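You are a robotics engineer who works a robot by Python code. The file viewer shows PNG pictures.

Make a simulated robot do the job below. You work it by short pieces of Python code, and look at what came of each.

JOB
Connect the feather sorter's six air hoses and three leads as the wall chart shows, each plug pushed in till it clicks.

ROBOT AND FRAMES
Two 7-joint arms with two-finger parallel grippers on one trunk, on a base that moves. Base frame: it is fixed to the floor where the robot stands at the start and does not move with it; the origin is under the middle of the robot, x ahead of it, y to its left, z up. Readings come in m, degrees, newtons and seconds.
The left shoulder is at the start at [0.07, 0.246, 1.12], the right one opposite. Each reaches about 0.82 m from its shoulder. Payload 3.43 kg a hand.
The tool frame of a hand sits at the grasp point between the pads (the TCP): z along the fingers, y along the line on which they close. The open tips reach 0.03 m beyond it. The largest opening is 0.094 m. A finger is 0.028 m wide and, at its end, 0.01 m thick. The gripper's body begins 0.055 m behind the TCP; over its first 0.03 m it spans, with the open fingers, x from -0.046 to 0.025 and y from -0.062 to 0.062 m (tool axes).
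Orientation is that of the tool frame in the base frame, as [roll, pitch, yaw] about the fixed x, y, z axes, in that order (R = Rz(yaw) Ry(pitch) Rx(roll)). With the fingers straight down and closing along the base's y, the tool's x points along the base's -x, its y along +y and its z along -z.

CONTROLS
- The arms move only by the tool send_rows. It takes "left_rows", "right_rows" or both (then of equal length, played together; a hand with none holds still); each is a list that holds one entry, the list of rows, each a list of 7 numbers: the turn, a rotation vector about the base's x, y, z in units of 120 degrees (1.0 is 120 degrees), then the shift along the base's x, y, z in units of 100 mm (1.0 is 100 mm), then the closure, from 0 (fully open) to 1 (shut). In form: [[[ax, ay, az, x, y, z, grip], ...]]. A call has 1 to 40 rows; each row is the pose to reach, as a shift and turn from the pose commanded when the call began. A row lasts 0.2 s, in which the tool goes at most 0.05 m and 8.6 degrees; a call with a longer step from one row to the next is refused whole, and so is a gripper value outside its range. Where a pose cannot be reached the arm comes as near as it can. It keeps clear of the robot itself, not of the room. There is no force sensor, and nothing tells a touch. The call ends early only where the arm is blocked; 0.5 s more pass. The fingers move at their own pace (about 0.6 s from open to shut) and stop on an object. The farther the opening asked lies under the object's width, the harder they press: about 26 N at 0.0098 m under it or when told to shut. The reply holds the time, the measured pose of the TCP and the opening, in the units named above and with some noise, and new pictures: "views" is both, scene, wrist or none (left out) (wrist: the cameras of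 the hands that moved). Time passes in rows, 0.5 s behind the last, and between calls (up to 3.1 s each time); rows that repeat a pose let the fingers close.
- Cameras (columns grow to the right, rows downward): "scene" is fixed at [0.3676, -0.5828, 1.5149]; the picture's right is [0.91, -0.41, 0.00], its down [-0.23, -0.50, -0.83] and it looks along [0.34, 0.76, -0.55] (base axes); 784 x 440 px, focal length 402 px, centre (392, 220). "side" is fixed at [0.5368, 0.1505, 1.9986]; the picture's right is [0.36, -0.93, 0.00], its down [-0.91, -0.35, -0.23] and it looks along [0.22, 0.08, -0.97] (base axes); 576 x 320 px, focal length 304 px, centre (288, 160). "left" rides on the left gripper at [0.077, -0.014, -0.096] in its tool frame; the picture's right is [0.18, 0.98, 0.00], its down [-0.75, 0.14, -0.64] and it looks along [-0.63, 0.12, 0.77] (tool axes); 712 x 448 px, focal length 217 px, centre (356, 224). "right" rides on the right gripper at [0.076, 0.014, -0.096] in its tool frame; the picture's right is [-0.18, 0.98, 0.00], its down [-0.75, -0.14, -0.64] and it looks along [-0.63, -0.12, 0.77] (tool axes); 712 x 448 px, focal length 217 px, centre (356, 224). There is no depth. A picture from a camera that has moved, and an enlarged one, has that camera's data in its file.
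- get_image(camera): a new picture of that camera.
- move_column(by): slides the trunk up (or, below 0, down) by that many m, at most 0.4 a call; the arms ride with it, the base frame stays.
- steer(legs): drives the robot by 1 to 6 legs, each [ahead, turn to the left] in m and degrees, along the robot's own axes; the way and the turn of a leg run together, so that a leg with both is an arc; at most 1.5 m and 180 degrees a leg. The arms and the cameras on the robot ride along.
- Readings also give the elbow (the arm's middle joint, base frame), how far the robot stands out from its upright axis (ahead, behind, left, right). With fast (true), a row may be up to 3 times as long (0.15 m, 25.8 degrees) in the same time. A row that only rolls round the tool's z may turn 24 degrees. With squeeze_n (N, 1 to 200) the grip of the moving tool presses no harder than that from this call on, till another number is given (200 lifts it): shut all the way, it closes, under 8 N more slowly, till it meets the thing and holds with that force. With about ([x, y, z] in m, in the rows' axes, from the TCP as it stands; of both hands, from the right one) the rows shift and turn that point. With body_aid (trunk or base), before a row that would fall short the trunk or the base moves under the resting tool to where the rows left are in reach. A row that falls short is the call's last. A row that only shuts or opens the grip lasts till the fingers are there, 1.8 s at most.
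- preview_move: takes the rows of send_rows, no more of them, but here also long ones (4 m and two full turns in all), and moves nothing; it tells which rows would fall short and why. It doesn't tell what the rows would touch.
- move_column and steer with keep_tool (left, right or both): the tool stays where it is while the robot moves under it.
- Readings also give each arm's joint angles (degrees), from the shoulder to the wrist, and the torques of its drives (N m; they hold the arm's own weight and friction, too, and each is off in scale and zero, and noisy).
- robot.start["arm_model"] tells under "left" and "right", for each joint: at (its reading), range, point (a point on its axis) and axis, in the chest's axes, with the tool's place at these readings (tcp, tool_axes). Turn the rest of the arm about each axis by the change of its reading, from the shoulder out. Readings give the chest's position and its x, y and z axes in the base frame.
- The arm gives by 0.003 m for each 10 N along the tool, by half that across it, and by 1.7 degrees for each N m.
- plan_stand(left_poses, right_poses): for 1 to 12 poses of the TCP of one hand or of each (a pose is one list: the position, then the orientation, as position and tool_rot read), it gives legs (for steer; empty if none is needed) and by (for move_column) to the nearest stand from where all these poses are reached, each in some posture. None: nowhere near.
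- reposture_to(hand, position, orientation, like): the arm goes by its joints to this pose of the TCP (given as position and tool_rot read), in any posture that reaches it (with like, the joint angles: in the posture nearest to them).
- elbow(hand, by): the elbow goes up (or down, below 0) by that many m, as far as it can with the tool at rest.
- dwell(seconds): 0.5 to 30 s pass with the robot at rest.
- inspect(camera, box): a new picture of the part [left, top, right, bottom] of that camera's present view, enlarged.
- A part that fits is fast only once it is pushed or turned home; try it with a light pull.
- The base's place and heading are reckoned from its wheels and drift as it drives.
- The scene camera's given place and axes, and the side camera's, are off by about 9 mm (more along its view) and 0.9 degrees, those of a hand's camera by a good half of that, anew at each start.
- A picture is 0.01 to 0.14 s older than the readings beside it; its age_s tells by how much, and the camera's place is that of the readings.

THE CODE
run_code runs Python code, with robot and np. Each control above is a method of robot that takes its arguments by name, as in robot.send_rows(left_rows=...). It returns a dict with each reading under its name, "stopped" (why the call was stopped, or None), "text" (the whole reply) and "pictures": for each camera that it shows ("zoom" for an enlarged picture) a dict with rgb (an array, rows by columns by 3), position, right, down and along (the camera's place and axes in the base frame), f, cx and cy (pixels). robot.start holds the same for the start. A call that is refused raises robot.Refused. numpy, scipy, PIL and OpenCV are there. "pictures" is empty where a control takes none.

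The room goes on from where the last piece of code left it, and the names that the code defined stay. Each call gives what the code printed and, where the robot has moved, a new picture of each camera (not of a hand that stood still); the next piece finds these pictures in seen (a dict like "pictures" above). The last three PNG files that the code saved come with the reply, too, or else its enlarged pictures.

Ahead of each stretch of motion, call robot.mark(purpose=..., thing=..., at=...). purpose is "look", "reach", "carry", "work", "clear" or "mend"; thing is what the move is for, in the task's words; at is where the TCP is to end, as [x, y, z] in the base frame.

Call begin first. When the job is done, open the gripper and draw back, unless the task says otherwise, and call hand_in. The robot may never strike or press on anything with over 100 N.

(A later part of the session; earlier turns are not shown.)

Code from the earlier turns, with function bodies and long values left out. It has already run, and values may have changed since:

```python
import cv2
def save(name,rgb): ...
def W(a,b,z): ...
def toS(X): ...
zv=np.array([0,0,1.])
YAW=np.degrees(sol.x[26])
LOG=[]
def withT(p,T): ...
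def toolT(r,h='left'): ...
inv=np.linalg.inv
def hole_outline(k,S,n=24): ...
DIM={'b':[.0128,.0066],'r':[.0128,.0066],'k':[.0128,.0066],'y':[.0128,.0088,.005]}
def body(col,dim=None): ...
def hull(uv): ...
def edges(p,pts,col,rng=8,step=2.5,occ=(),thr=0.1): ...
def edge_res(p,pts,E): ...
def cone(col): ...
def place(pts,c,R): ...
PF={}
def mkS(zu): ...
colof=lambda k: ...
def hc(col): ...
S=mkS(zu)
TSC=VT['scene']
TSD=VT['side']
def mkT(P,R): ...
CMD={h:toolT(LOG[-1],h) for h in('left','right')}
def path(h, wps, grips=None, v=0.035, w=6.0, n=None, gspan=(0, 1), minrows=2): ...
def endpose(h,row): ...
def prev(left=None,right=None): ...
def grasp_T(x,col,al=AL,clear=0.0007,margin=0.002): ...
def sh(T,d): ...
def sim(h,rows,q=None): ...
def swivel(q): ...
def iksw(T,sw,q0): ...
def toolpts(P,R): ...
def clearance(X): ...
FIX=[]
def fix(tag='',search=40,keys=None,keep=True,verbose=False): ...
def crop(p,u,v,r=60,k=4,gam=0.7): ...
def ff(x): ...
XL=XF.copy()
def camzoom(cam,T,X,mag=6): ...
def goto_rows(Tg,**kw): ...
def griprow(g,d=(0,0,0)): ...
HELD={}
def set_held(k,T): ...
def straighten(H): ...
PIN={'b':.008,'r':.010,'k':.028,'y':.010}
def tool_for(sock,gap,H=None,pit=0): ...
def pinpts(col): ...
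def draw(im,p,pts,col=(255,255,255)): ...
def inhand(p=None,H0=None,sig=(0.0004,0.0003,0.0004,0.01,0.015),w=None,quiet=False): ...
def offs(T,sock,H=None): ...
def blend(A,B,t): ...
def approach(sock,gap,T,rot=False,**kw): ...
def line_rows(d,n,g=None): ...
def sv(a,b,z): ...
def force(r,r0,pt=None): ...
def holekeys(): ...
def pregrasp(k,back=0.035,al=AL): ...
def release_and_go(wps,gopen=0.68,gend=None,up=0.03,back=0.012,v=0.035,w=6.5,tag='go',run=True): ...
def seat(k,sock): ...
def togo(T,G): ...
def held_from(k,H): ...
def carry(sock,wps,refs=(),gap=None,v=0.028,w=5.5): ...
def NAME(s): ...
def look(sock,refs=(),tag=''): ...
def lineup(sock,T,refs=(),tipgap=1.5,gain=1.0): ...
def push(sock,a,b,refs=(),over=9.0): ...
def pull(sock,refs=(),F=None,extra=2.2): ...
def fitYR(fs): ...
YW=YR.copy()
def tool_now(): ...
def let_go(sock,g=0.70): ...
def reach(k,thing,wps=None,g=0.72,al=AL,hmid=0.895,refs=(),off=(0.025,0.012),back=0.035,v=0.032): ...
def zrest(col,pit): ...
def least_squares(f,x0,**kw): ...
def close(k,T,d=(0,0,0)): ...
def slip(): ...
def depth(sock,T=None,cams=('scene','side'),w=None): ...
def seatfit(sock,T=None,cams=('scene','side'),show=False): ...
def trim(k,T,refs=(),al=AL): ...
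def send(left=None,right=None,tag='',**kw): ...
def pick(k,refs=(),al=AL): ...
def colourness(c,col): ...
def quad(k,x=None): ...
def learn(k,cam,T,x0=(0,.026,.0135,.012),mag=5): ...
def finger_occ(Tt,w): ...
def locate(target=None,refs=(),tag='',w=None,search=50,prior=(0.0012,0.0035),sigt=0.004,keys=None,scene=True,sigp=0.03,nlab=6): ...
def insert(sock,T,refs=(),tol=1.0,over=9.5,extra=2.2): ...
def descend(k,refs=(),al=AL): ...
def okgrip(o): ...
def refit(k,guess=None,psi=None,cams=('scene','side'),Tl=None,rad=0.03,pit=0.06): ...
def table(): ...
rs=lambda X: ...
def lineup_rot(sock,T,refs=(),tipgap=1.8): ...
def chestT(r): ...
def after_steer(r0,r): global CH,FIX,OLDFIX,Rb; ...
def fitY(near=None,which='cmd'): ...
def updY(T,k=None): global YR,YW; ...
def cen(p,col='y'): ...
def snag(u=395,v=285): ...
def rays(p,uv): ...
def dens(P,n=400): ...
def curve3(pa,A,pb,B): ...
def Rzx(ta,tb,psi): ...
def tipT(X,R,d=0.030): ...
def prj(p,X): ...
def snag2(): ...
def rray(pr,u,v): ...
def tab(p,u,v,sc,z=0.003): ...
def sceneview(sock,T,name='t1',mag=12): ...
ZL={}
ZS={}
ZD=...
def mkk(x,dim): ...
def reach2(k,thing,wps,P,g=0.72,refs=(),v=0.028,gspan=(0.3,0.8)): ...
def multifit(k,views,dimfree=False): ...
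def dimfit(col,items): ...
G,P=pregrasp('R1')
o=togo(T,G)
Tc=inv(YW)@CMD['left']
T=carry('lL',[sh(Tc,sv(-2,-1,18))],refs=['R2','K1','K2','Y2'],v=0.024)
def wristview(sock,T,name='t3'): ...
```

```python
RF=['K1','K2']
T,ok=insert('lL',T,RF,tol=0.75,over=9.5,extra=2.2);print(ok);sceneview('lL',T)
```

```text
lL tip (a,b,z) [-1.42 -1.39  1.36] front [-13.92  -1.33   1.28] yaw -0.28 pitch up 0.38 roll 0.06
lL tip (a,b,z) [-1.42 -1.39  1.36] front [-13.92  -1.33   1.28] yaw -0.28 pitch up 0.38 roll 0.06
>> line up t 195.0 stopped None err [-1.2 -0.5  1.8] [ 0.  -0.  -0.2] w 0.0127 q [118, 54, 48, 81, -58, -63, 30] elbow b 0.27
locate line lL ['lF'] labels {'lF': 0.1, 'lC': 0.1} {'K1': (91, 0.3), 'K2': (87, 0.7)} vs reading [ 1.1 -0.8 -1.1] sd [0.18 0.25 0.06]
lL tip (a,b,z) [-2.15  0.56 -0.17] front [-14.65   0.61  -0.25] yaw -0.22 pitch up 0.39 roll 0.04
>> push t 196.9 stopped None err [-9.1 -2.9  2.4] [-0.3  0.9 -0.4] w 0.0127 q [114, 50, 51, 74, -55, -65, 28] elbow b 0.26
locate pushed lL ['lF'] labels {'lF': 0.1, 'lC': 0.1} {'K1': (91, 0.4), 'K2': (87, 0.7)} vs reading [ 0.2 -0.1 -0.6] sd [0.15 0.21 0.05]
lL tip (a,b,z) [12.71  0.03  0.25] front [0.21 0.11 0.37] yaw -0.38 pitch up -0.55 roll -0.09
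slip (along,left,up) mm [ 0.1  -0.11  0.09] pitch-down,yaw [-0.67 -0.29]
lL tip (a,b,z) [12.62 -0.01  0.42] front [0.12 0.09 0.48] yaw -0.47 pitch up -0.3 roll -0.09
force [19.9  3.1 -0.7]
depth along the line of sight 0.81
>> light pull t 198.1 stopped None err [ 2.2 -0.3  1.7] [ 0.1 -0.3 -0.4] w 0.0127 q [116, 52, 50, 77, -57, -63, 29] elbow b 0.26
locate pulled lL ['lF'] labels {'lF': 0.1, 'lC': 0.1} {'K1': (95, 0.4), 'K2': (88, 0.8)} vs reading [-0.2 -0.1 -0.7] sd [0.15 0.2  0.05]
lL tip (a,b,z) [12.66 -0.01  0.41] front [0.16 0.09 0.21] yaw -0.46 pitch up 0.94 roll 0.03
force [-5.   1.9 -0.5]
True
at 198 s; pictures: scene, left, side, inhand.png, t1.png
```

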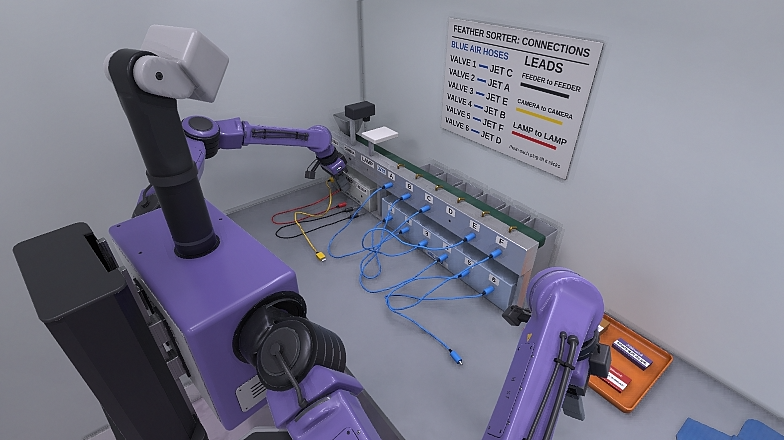

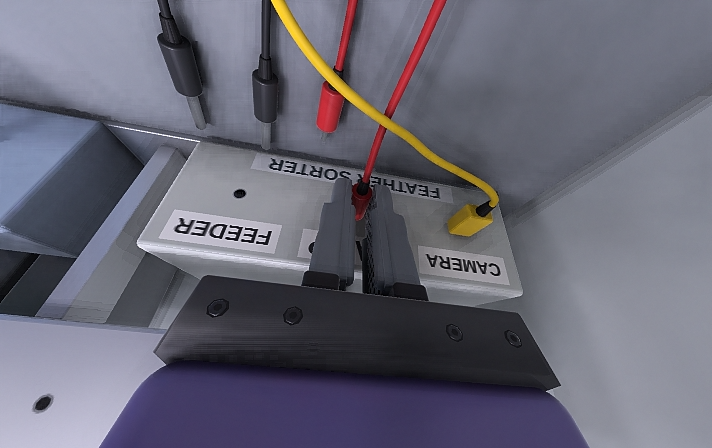

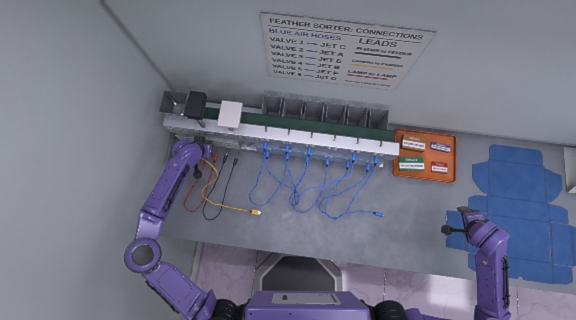

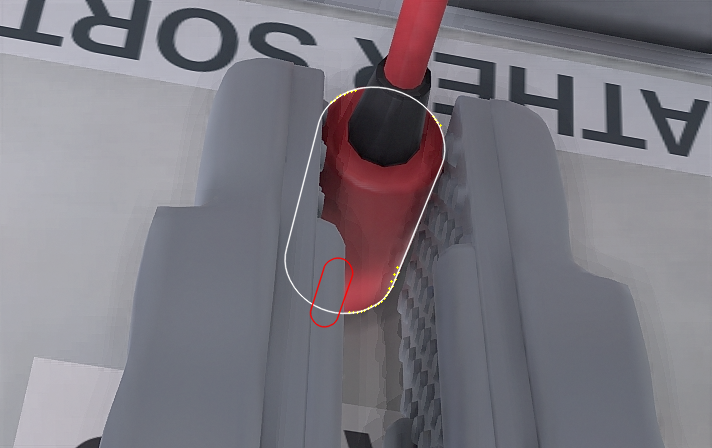

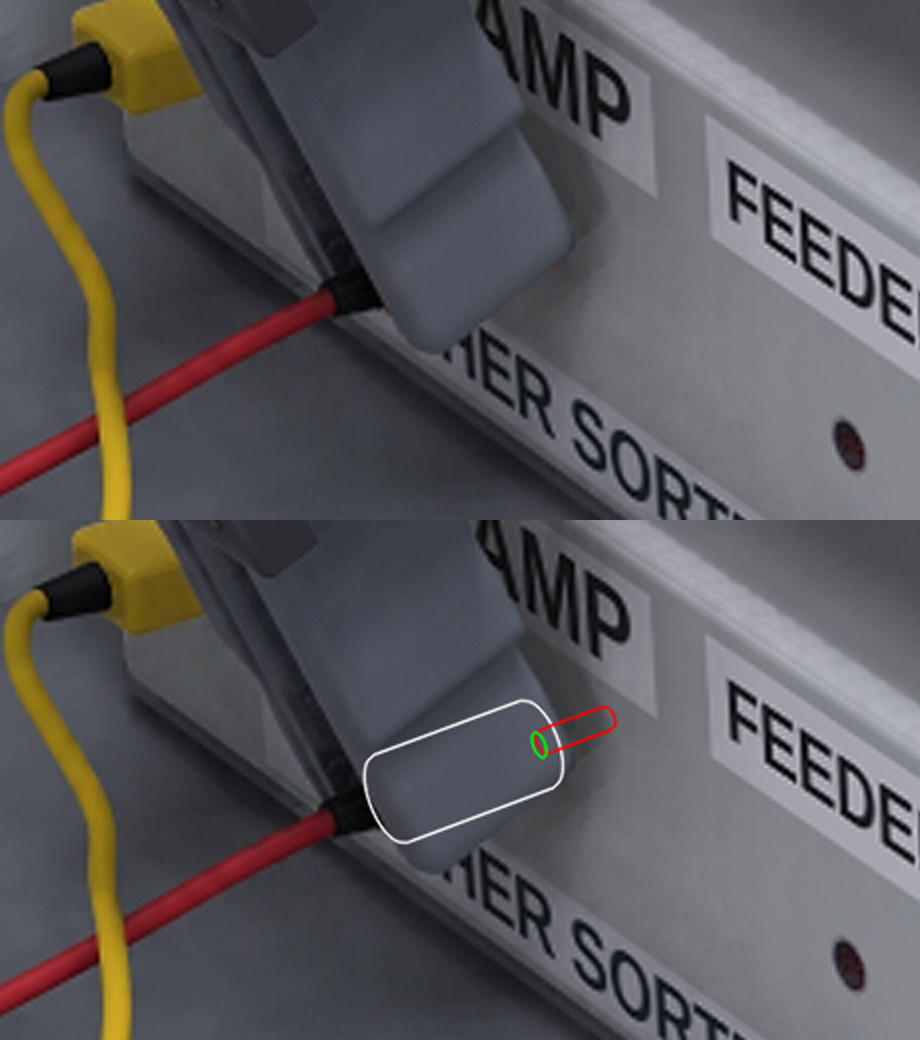

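```python
for k in('R2','K1','K2'): multifit(k,[camzoom('left',T,PF[k][:3],4),camzoom('scene',TSC,PF[k][:3],8)])
let_go('lL',0.72)
G,P=pregrasp('K1');P=sh(P,sv(5,0,0));Tc=inv(YW)@CMD['left']
wps=[sh(Tc,sv(-8,0,24)),sh(P,sv(6,8,32))]
T=reach2('K1','feeder lead plug',wps,P,refs=['R2','K2','R1'],v=0.026)
save('t3',camzoom('left',T,PF['K1'][:3],2.5)['rgb'])
```

```text
multifit R2 [-0.0466  0.2132  0.7938] -6.2 -0.1 [(123, 0.42), (63, 0.33)]
multifit K1 [-0.0444  0.1738  0.7938] -10.3 0.0 [(93, 0.19), (58, 0.14)]
multifit K2 [-0.0524  0.1305  0.7938] -10.7 0.1 [(86, 0.24), (35, 0.19)]
>> open t 199.0 stopped None err [-1.8 -0.6  0.5] [ 0.3 -0.   0.2] w 0.0267 q [116, 51, 49, 78, -58, -63, 30] elbow b 0.26
every row is in reach
>> pre K1 t 200.8 stopped None err [ 0.2 -2.   1.2] [ 0.1 -0.3  0.2] w 0.0267 q [120, 56, 48, 94, -64, -60, 31] elbow b 0.28
locate pre K1 [] labels {'lC': 0.1, '1': 0.1, '2': 0.1} {'K1': (110, 0.3), 'R2': (114, 1.2), 'K2': (98, 0.4), 'R1': (91, 1.2)} vs reading [-0.6  0.8  1. ] sd [0.1  0.29 0.08] plug shift [-0.14  0.03] 0.1 pitch up 0.3
at 201 s; pictures: scene, left, side, loc.png, t3.png
```

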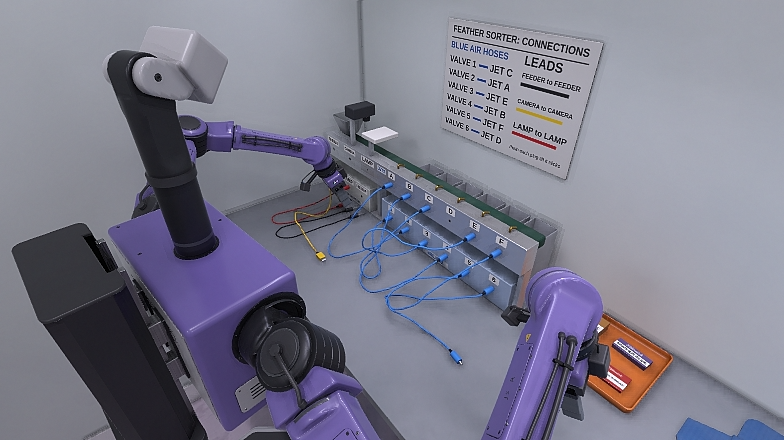

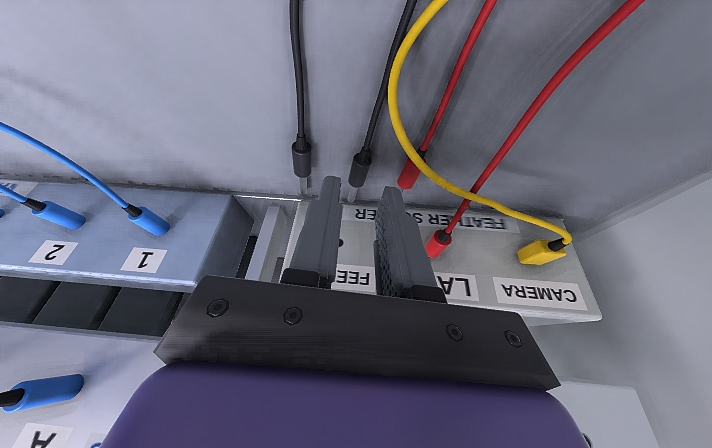

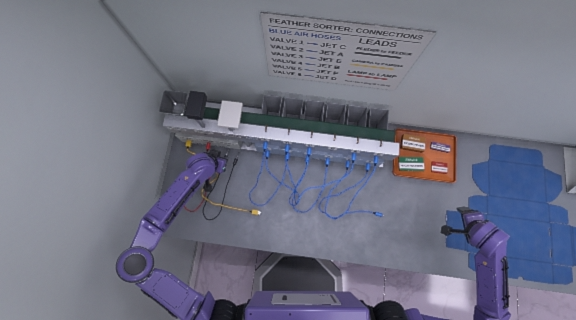

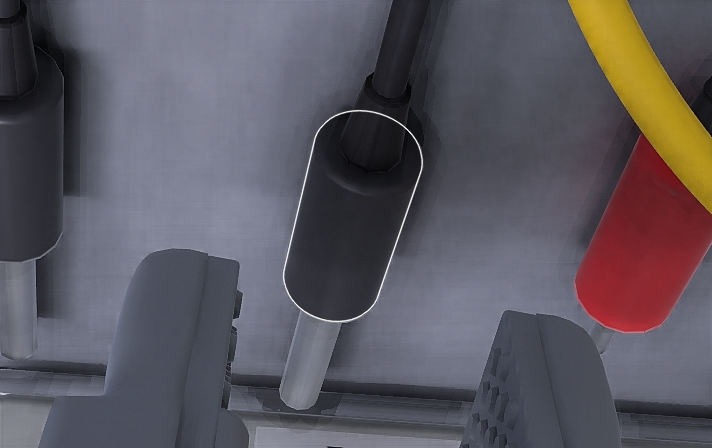

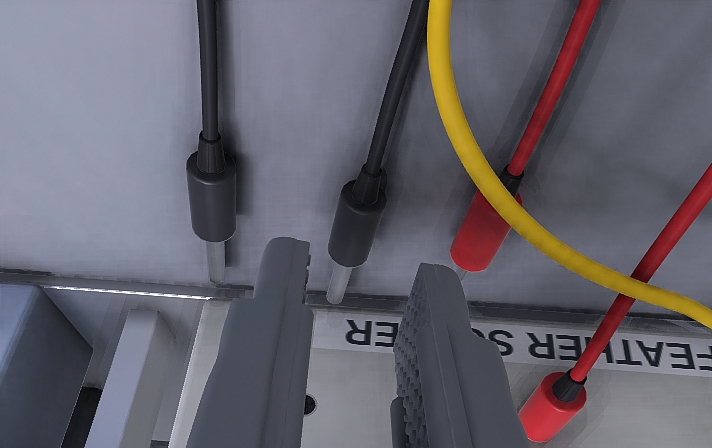

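```python
T,G,o=descend('K1',['R2','K2','R1']);print(okgrip(o))
if okgrip(o): close('K1',T)
save('t1',camzoom('scene',TSC,PF['K1'][:3]+zv*.01,10)['rgb'])
```

```text
>> down K1 t 201.9 stopped None err [-1.7 -0.9  0.6] [ 0.  -0.3  0.2] w 0.0267 q [116, 54, 48, 92, -66, -56, 30] elbow b 0.27
locate at K1 [] labels {'lC': 0.1, '1': 0.1, '2': 0.2} {'K1': (120, 0.7), 'R2': (49, 1.4), 'K2': (119, 0.4)} vs reading [ 0.4 -0.2  0. ] sd [0.1  0.24 0.12] plug shift [0.06 0.09] 0.1 pitch up 0.0
to go fwd,left,up [ 1.42 -0.05 -0.02] yaw -0.2
True
>> close K1 t 202.4 stopped None err [-1.6 -0.8  0.4] [ 0.  -0.2 -0.3] w 0.0122 q [116, 54, 48, 91, -66, -56, 29] elbow b 0.27
in hand: n 25 res 0.33 shift (along,left,up) mm [ 0.28 -0.03  0.05] yaw,pitch-down [ 0.25 -0.11]
held K1 [-4.07 -0.03 30.58] [-0.927  0.004  0.375] finger margin 4.12
at 202 s; pictures: scene, left, side, loc.png, inhand.png, t1.png
```

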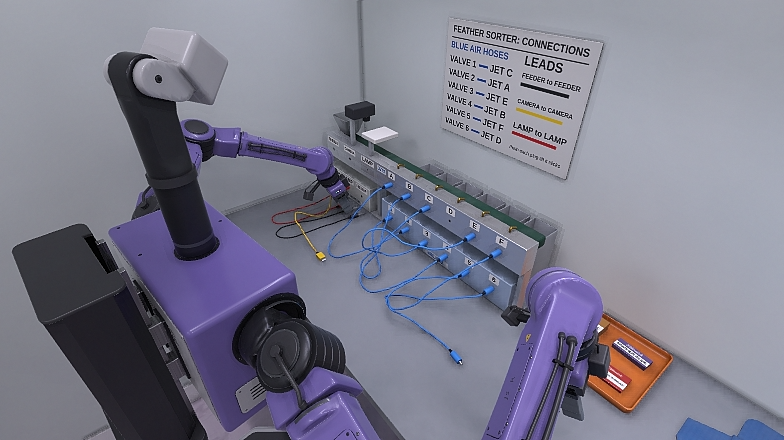

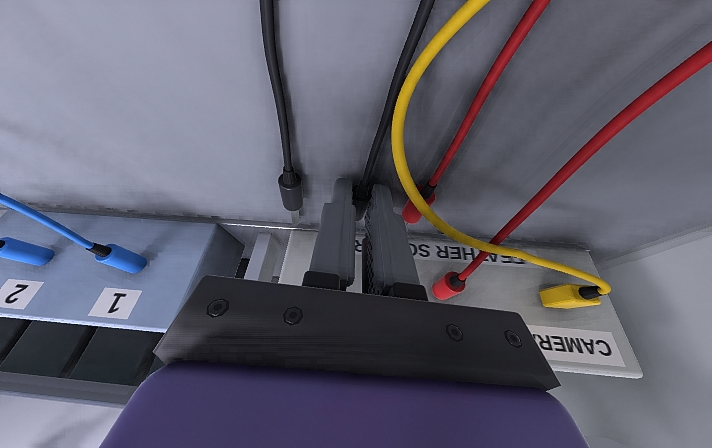

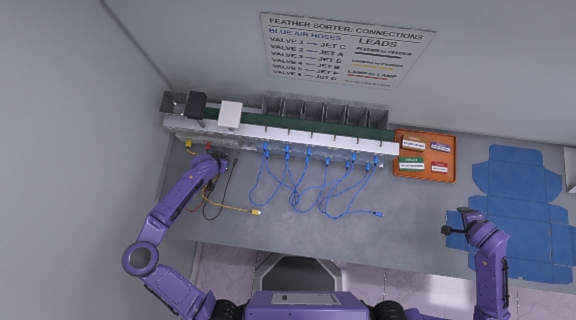

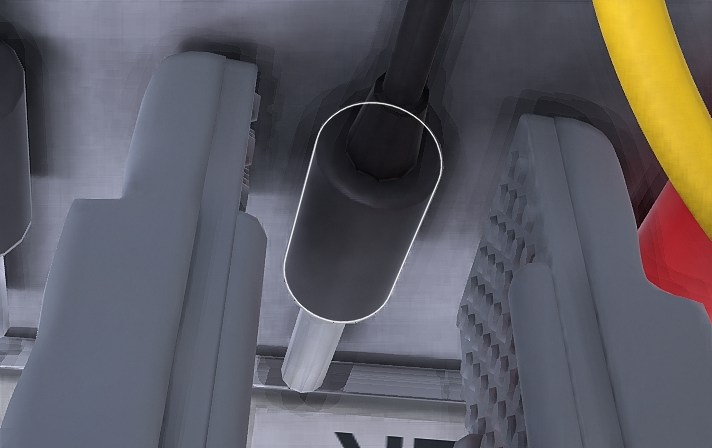

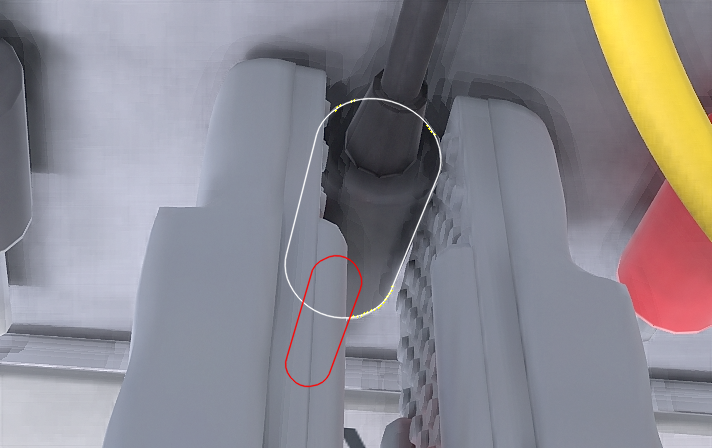

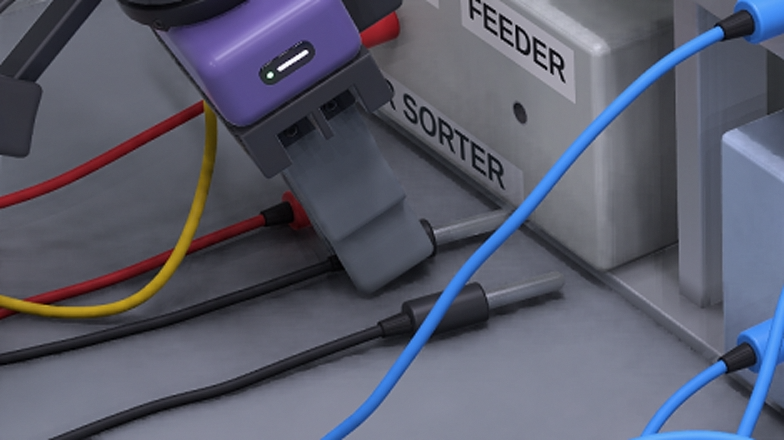

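```python
Tc=inv(YW)@CMD['left'];RF=['R2','K2','R1']
T=carry('lF',[sh(Tc,sv(-9,0,17))],refs=RF,gap=PIN['k']+0.004,v=0.024)
sceneview('lF',T);wristview('lF',T)
def sideview(sock,T,name='t2',mag=10):
    ps=camzoom('side',TSD,S[sock]+sv(-14,0,0),mag);im=ps['rgb'].copy();Pw=T@inv(XL)@HELD['T'];col=HELD['col']
    draw(im,ps,place(pinpts(col),Pw[:3,3],Pw[:3,:3]),(255,0,0));draw(im,ps,hole_outline(sock,S),(0,255,0))
    save(name,np.hstack([cv2.resize(x[60:260,188:388],None,fx=3,fy=3,interpolation=cv2.INTER_CUBIC) for x in (ps['rgb'],im)]))
sideview('lF',T)
```

```text
every row is in reach
>> to lF t 204.0 stopped None err [-0.4 -2.3  1.2] [ 0.2 -0.1 -0.1] w 0.0122 q [122, 52, 46, 95, -67, -62, 47] elbow b 0.26
locate pre lF [] labels {'lL': 0.1, '1': 0.2, 'lC': 0.2} {'R2': (141, 0.6), 'K2': (132, 0.9), 'R1': (138, 0.8)} vs reading [-0.5  0.7 -0.8] sd [0.14 0.34 0.07]
slip (along,left,up) mm [-0.06 -0.02 -0.05] pitch-down,yaw [-0.74 -0.32]
lF tip (a,b,z) [-4.52 -0.8   0.46] front [-33.02  -0.57   0.03] yaw -0.46 pitch up 0.86 roll 0.29
at 204 s; pictures: scene, left, side, t1.png, t3.png, t2.png
```

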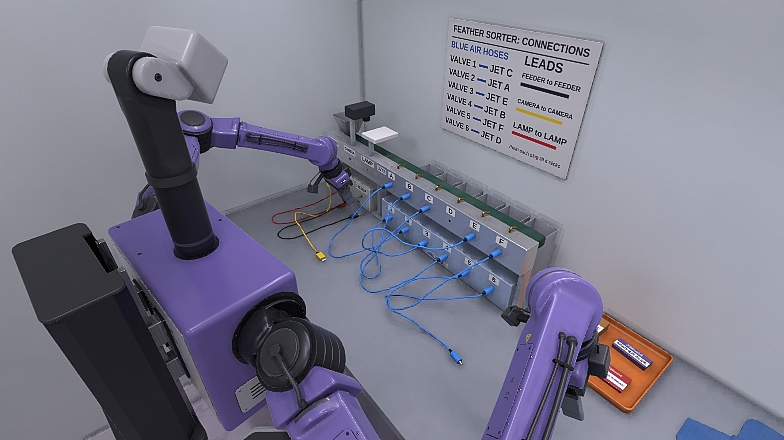

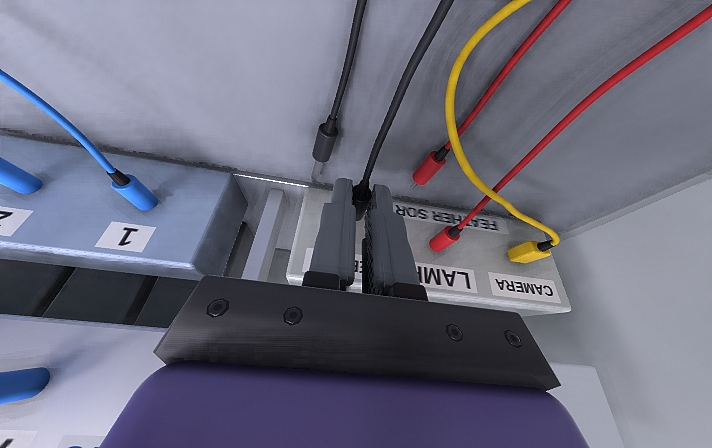

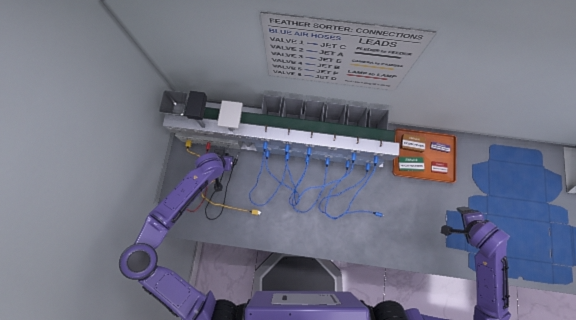

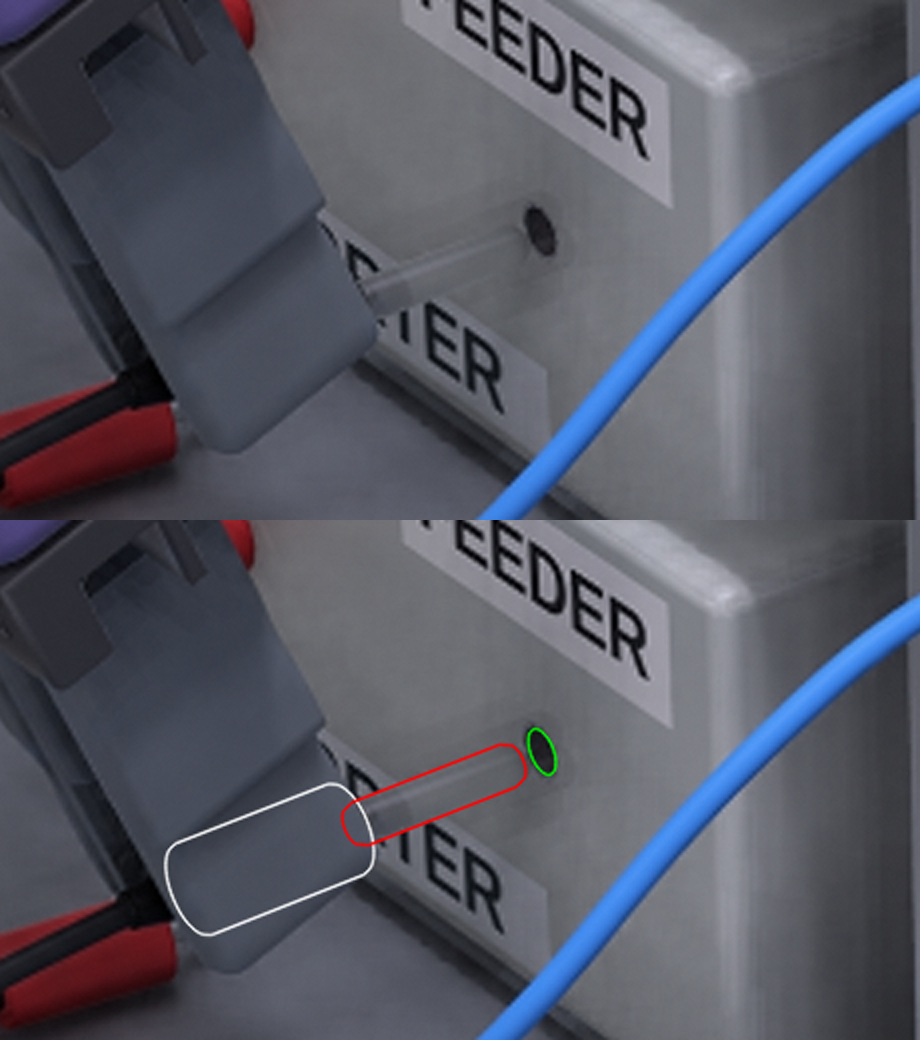

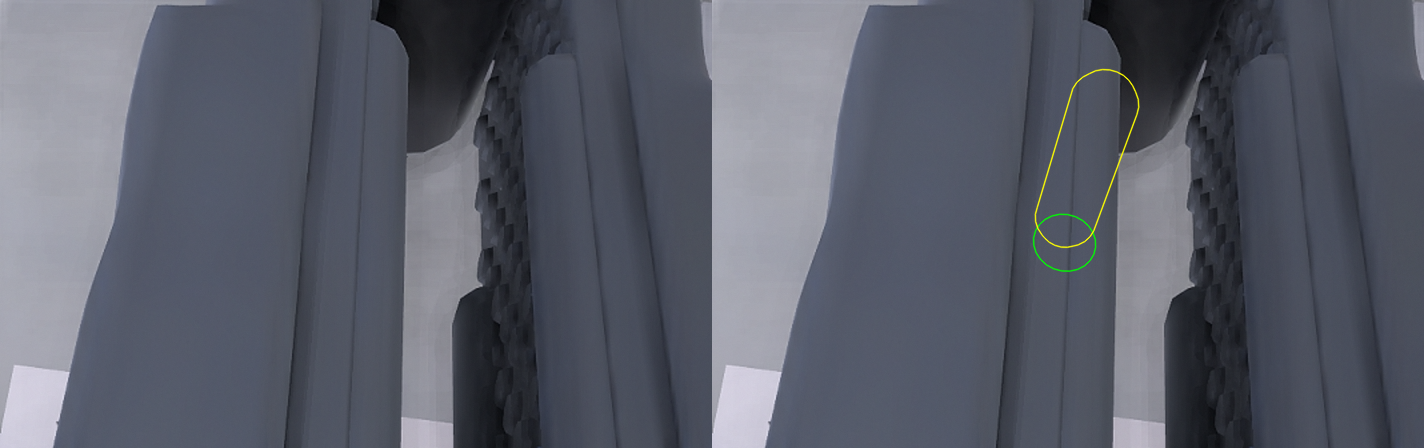

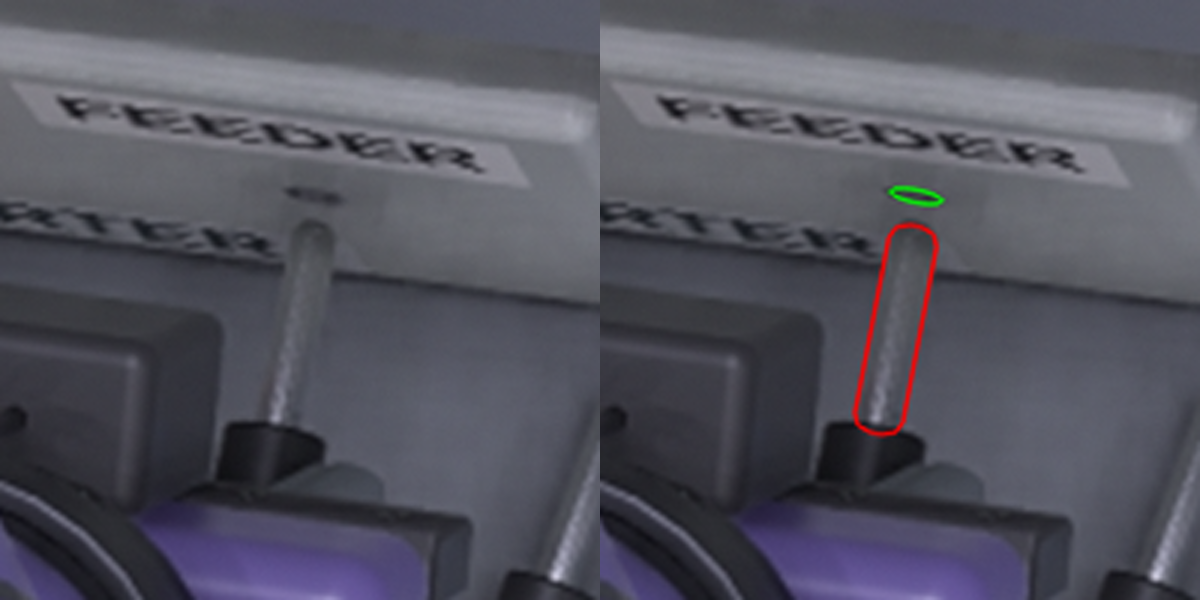

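```python
PIN['k']=0.0295
T,ok=insert('lF',T,RF,tol=1.0,over=9.5,extra=2.2);print(ok);sceneview('lF',T);sideview('lF',T)
```

```text
lF tip (a,b,z) [-3.52 -0.81  0.47] front [-33.02  -0.57   0.03] yaw -0.46 pitch up 0.86 roll 0.29
>> push t 207.2 stopped None err [-8.3 -3.   1.5] [-0.   1.  -0.4] w 0.0122 q [117, 45, 49, 84, -60, -62, 41] elbow b 0.24
locate pushed lF ['uF'] labels {'lL': 0.1, '1': 0.1, 'lC': 0.1} {'R2': (142, 1.1), 'K2': (17, 2.1), 'R1': (140, 0.9)} vs reading [-0.9 -0.4 -0.1] sd [0.09 0.08 0.03]
lF tip (a,b,z) [30.06 -0.13 -0.23] front [ 0.57  0.2  -0.06] yaw -0.64 pitch up -0.33 roll 0.14
slip (along,left,up) mm [ 0.05 -0.17 -0.02] pitch-down,yaw [-1.7  -0.97]
lF tip (a,b,z) [30.16 -0.77  0.51] front [ 0.67 -0.1   0.18] yaw -1.29 pitch up 0.64 roll 0.14
force [18.4  2.4  2. ]
depth along the line of sight 0.93
>> light pull t 208.2 stopped None err [ 1.6 -1.   0.2] [ 0.3 -0.4 -0.3] w 0.0122 q [118, 47, 49, 87, -64, -61, 43] elbow b 0.25
locate pulled lF ['uF'] labels {'lL': 0.1, '1': 0.1, 'lC': 0.1} {'R2': (142, 1.1), 'K2': (16, 1.8), 'R1': (140, 0.9)} vs reading [ 0.1 -0.2  0.5] sd [0.09 0.09 0.03]
lF tip (a,b,z) [30.14 -0.79  1.12] front [ 0.66 -0.16  0.12] yaw -1.23 pitch up 1.93 roll 0.2
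force [-5.7  2.6  0.3]
True
at 208 s; pictures: scene, left, side, inhand.png, t1.png, t2.png
```

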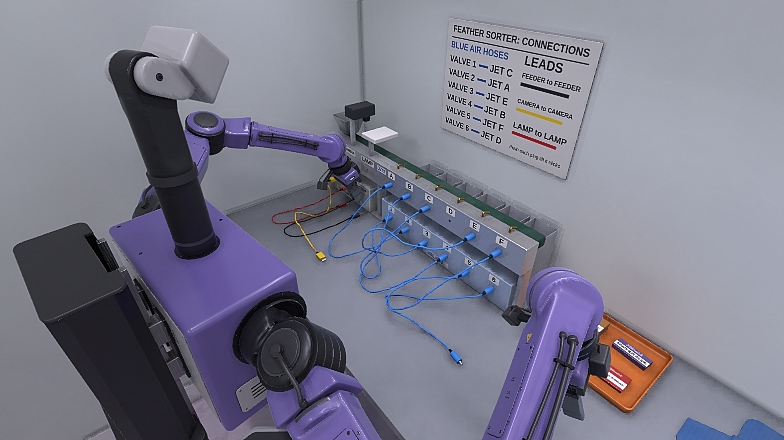

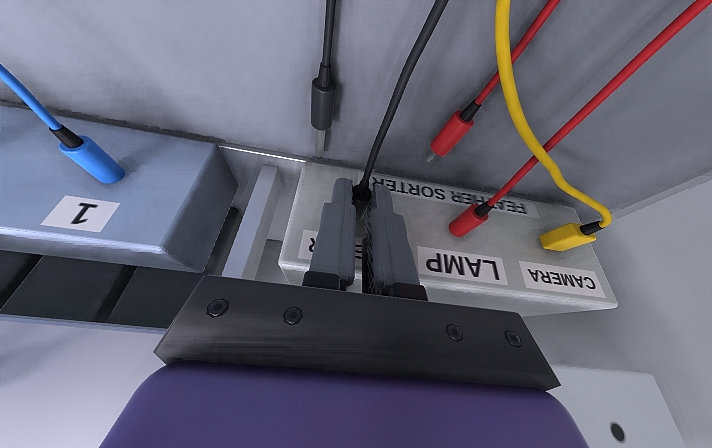

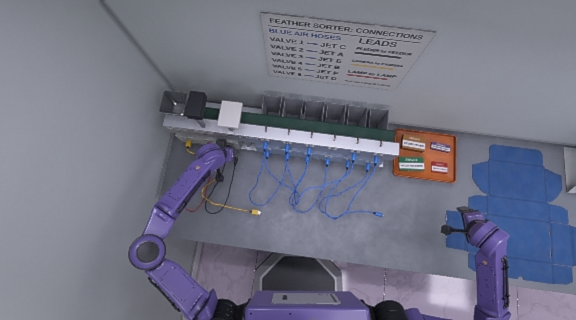

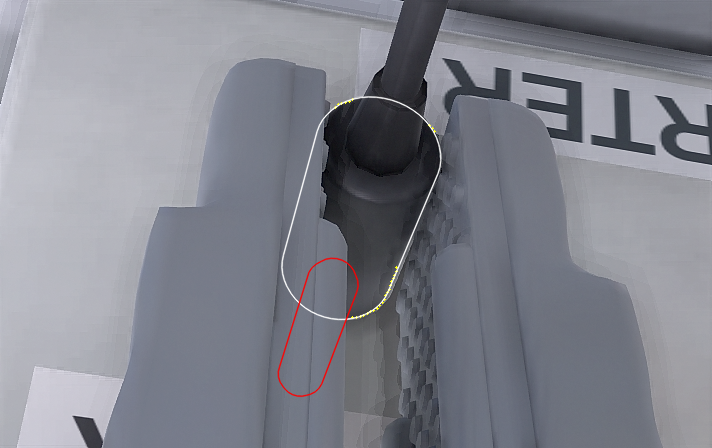

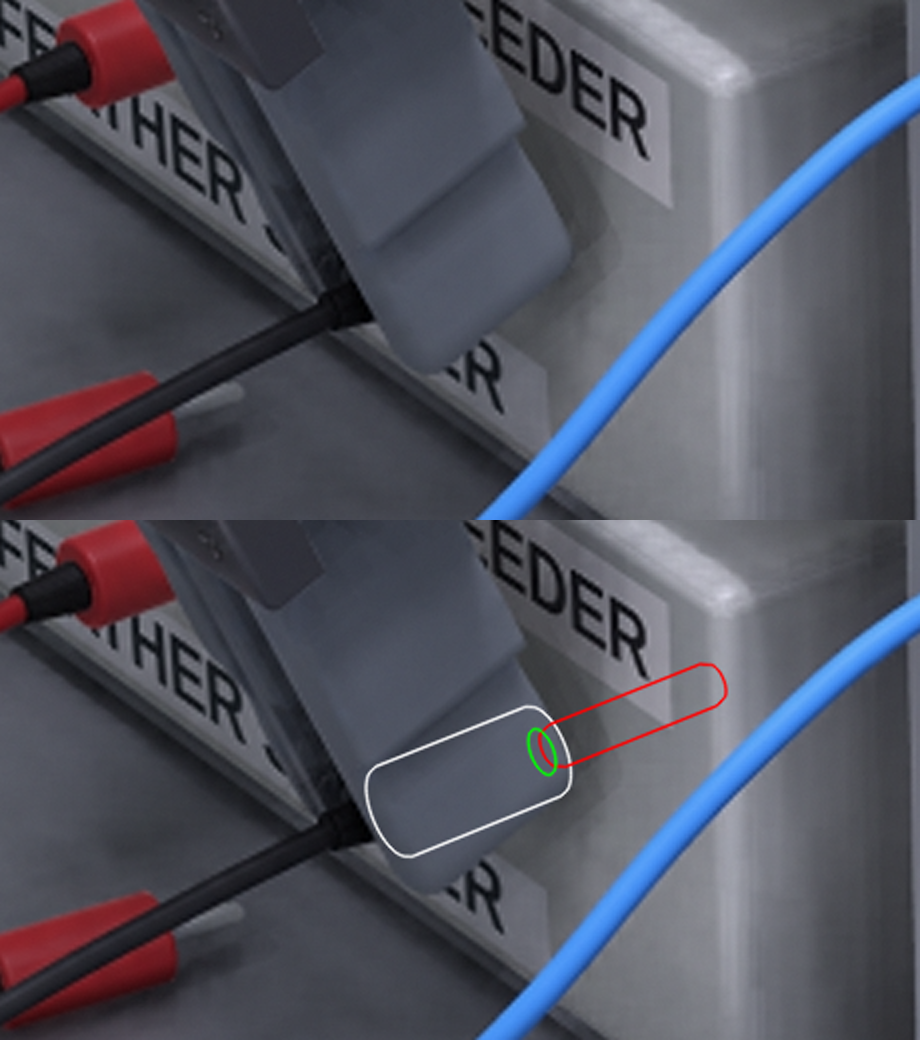

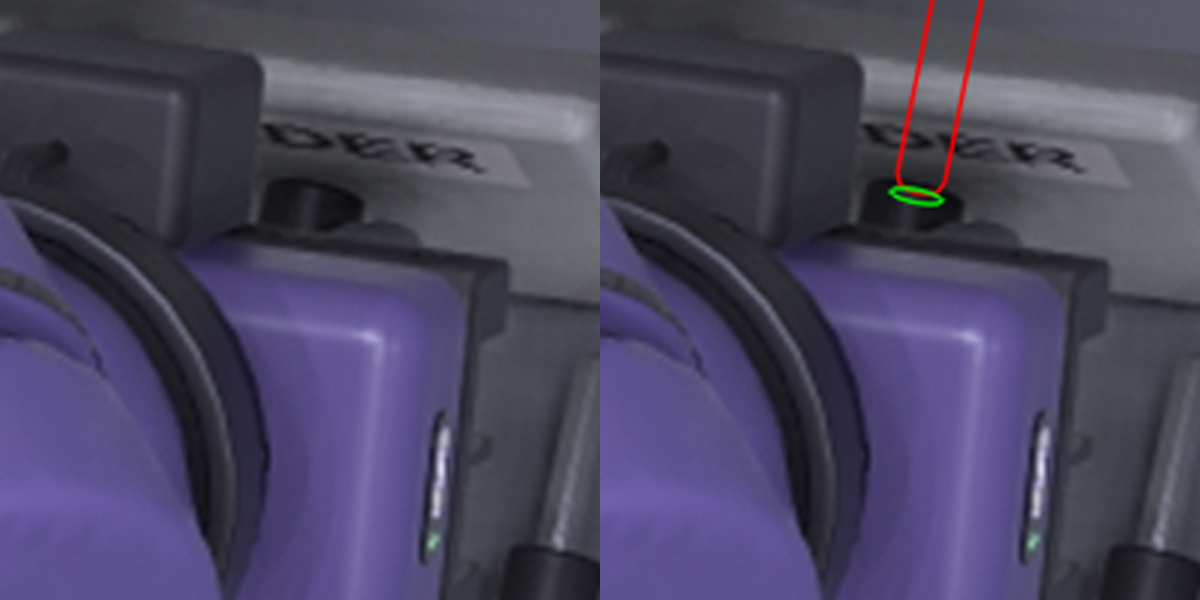

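```python
refit('K2',cams=('scene','side','left'),Tl=T)
multifit('K2',[camzoom('left',T,PF['K2'][:3],3),camzoom('scene',TSC,PF['K2'][:3],8)])
multifit('R2',[camzoom('left',T,PF['R2'][:3],3),camzoom('scene',TSC,PF['R2'][:3],8)])
save('t1',camzoom('scene',TSC,W(-0.14,0.16,0.83),3.5)['rgb'])
G,P=pregrasp('K2');P=sh(P,sv(3,0,0));Tc=inv(YW)@CMD['left']
wps=[sh(Tc,sv(-10,0,24)),sh(P,sv(6,5,32))]
rows=path('left',[YW@T_ for T_ in wps]+[YW@P]);print(sim('left',rows)[-1].round(0))
```

```text
refit K2 [-0.0485  0.1287  0.7938] psi -3.2 pitch 0.2 moved mm [ 4.2 -0.8  0. ] [(35, 0.76), (33, 0.25), (78, 0.47)]
multifit K2 [-0.0485  0.1287  0.7938] -2.6 0.2 [(95, 0.27), (36, 0.28)]
multifit R2 [-0.0468  0.2132  0.7939] -7.1 0.6 [(138, 0.23), (59, 0.22)]
[121.  52.  47.  99. -70. -60.  50.   0.]
at 208 s; pictures: refit_K2.png, t1.png
```

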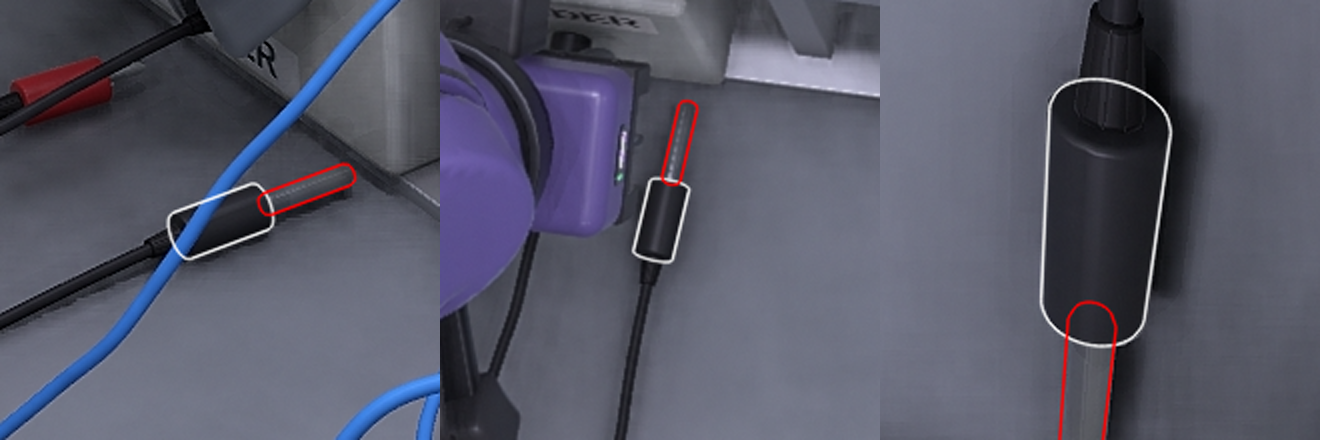

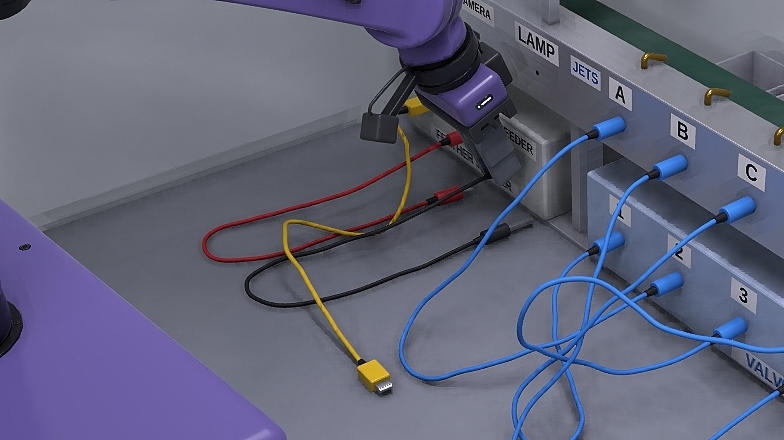

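```python
let_go('lF',0.72)
Tc=inv(YW)@CMD['left'];wps=[sh(Tc,sv(-10,0,24)),sh(P,sv(4,3,33))]
RF=['R2','R1']
T=reach2('K2','feeder lead plug',wps,P,refs=RF,v=0.026)
ok=pick('K2',RF);print(ok)
save('t1',camzoom('scene',TSC,PF['K2'][:3]+zv*.01,8)['rgb'])
```

```text
>> open t 209.3 stopped None err [-1.4 -1.   0. ] [0.1 0.1 0.2] w 0.0259 q [118, 47, 49, 87, -63, -62, 44] elbow b 0.25
every row is in reach
>> pre K2 t 211.1 stopped None err [-1.3 -0.4  0.9] [ 0.2 -0.2 -0.2] w 0.0259 q [123, 51, 46, 100, -70, -60, 50] elbow b 0.26
locate pre K2 ['uF'] labels {'lL': 0.1, '1': 0.1, 'lC': 0.1, '2': 0.1} {'K2': (131, 0.3), 'R2': (140, 0.6), 'R1': (139, 1.1)} vs reading [-0.2 -0.1 -0.4] sd [0.1  0.13 0.05] plug shift [-0.18 -0.05] 0.1 pitch up 0.6
>> down K2 t 212.3 stopped None err [-0.6 -1.3  1.3] [ 0.2 -0.1 -0.3] w 0.0259 q [118, 48, 45, 97, -72, -55, 49] elbow b 0.26
locate at K2 [] labels {'1': 0.1, '2': 0.1, 'lC': 0.1} {'K2': (103, 0.6), 'R2': (140, 0.7), 'R1': (134, 1.6)} vs reading [ 0.2  0.5 -0.4] sd [0.12 0.23 0.1 ] plug shift [0.3  0.22] -0.0 pitch up -0.0
to go fwd,left,up [ 0.63 -0.08 -0.2 ] yaw 0.2
>> close K2 t 212.9 stopped None err [-0.7 -1.6  1.4] [ 0.2 -0.1  0.1] w 0.0125 q [118, 48, 45, 97, -72, -55, 50] elbow b 0.26
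in hand: n 22 res 0.31 shift (along,left,up) mm [ 0.02  0.03 -0.03] yaw,pitch-down [0.36 0.09]
held K2 [-3.11  0.03 30.4 ] [-0.927  0.006  0.376] finger margin 3.16
True
at 213 s; pictures: scene, left, side, loc.png, inhand.png, t1.png
```

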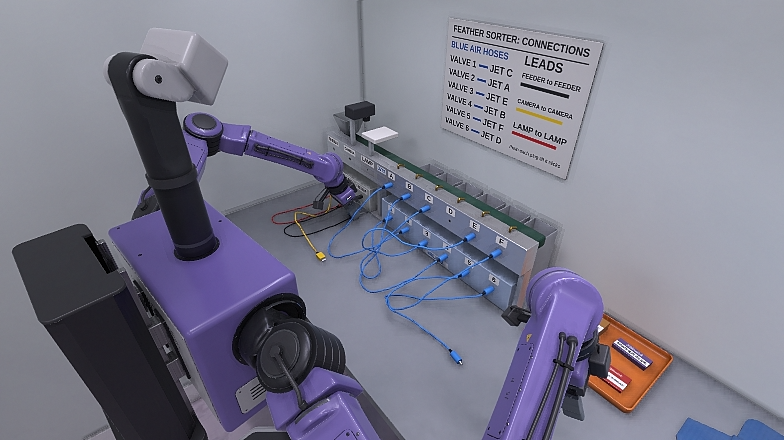

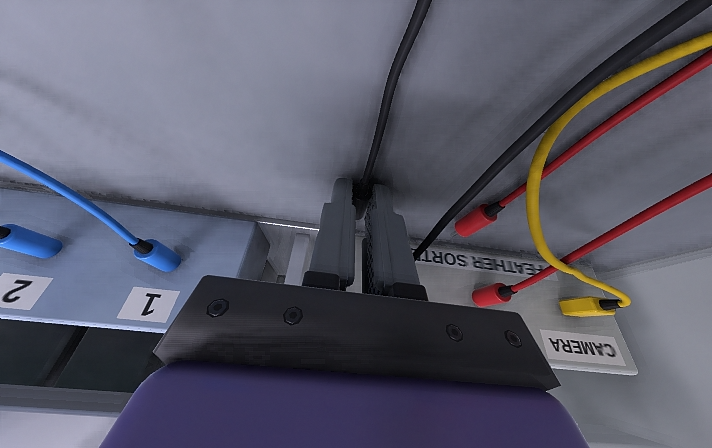

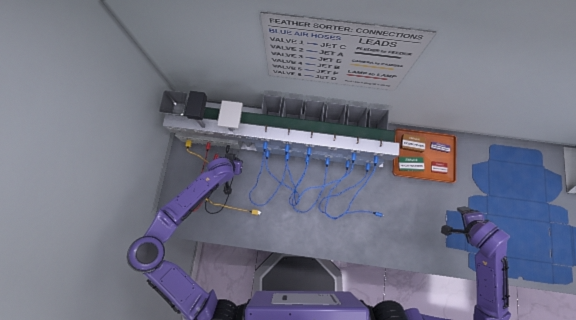

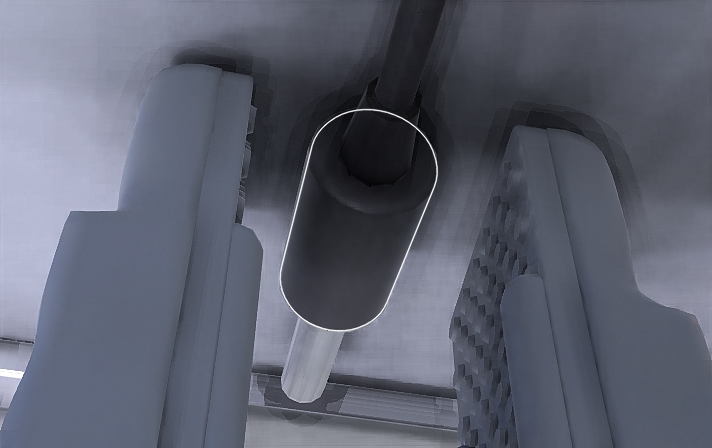

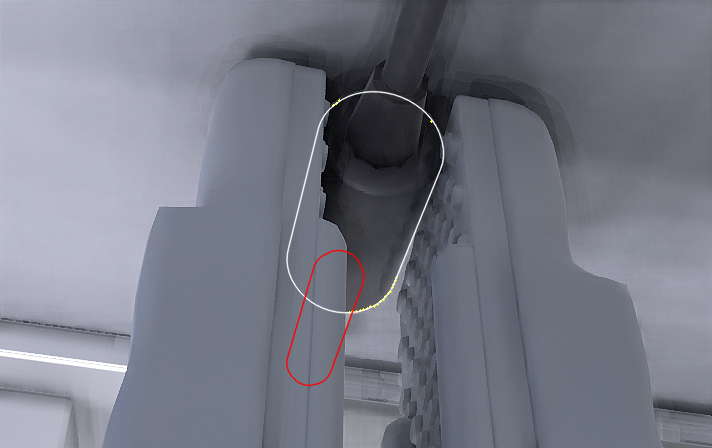

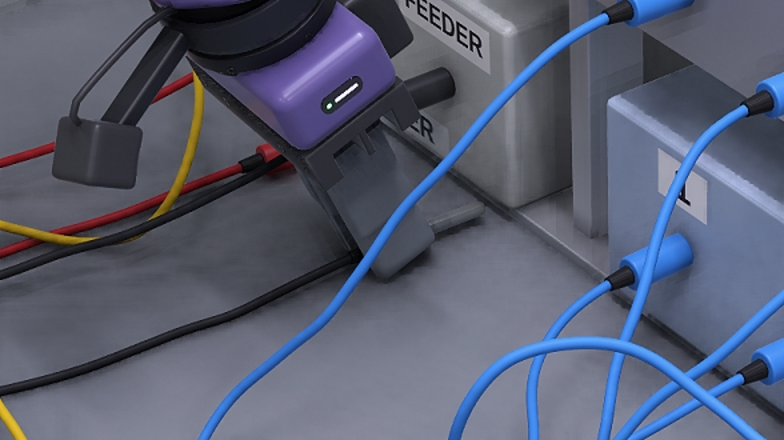

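```python
ps=withT(robot.inspect(camera='scene',box=[315,90,415,160])['pictures']['zoom'],TSC);pd=withT(robot.inspect(camera='side',box=[150,80,260,142])['pictures']['zoom'],TSD)
save('t1',cv2.resize(ps['rgb'],None,fx=1.5,fy=1.5,interpolation=cv2.INTER_CUBIC));save('t2',cv2.resize(pd['rgb'],None,fx=2,fy=2,interpolation=cv2.INTER_CUBIC))
```

```text
at 213 s; pictures: t1.png, t2.png
```

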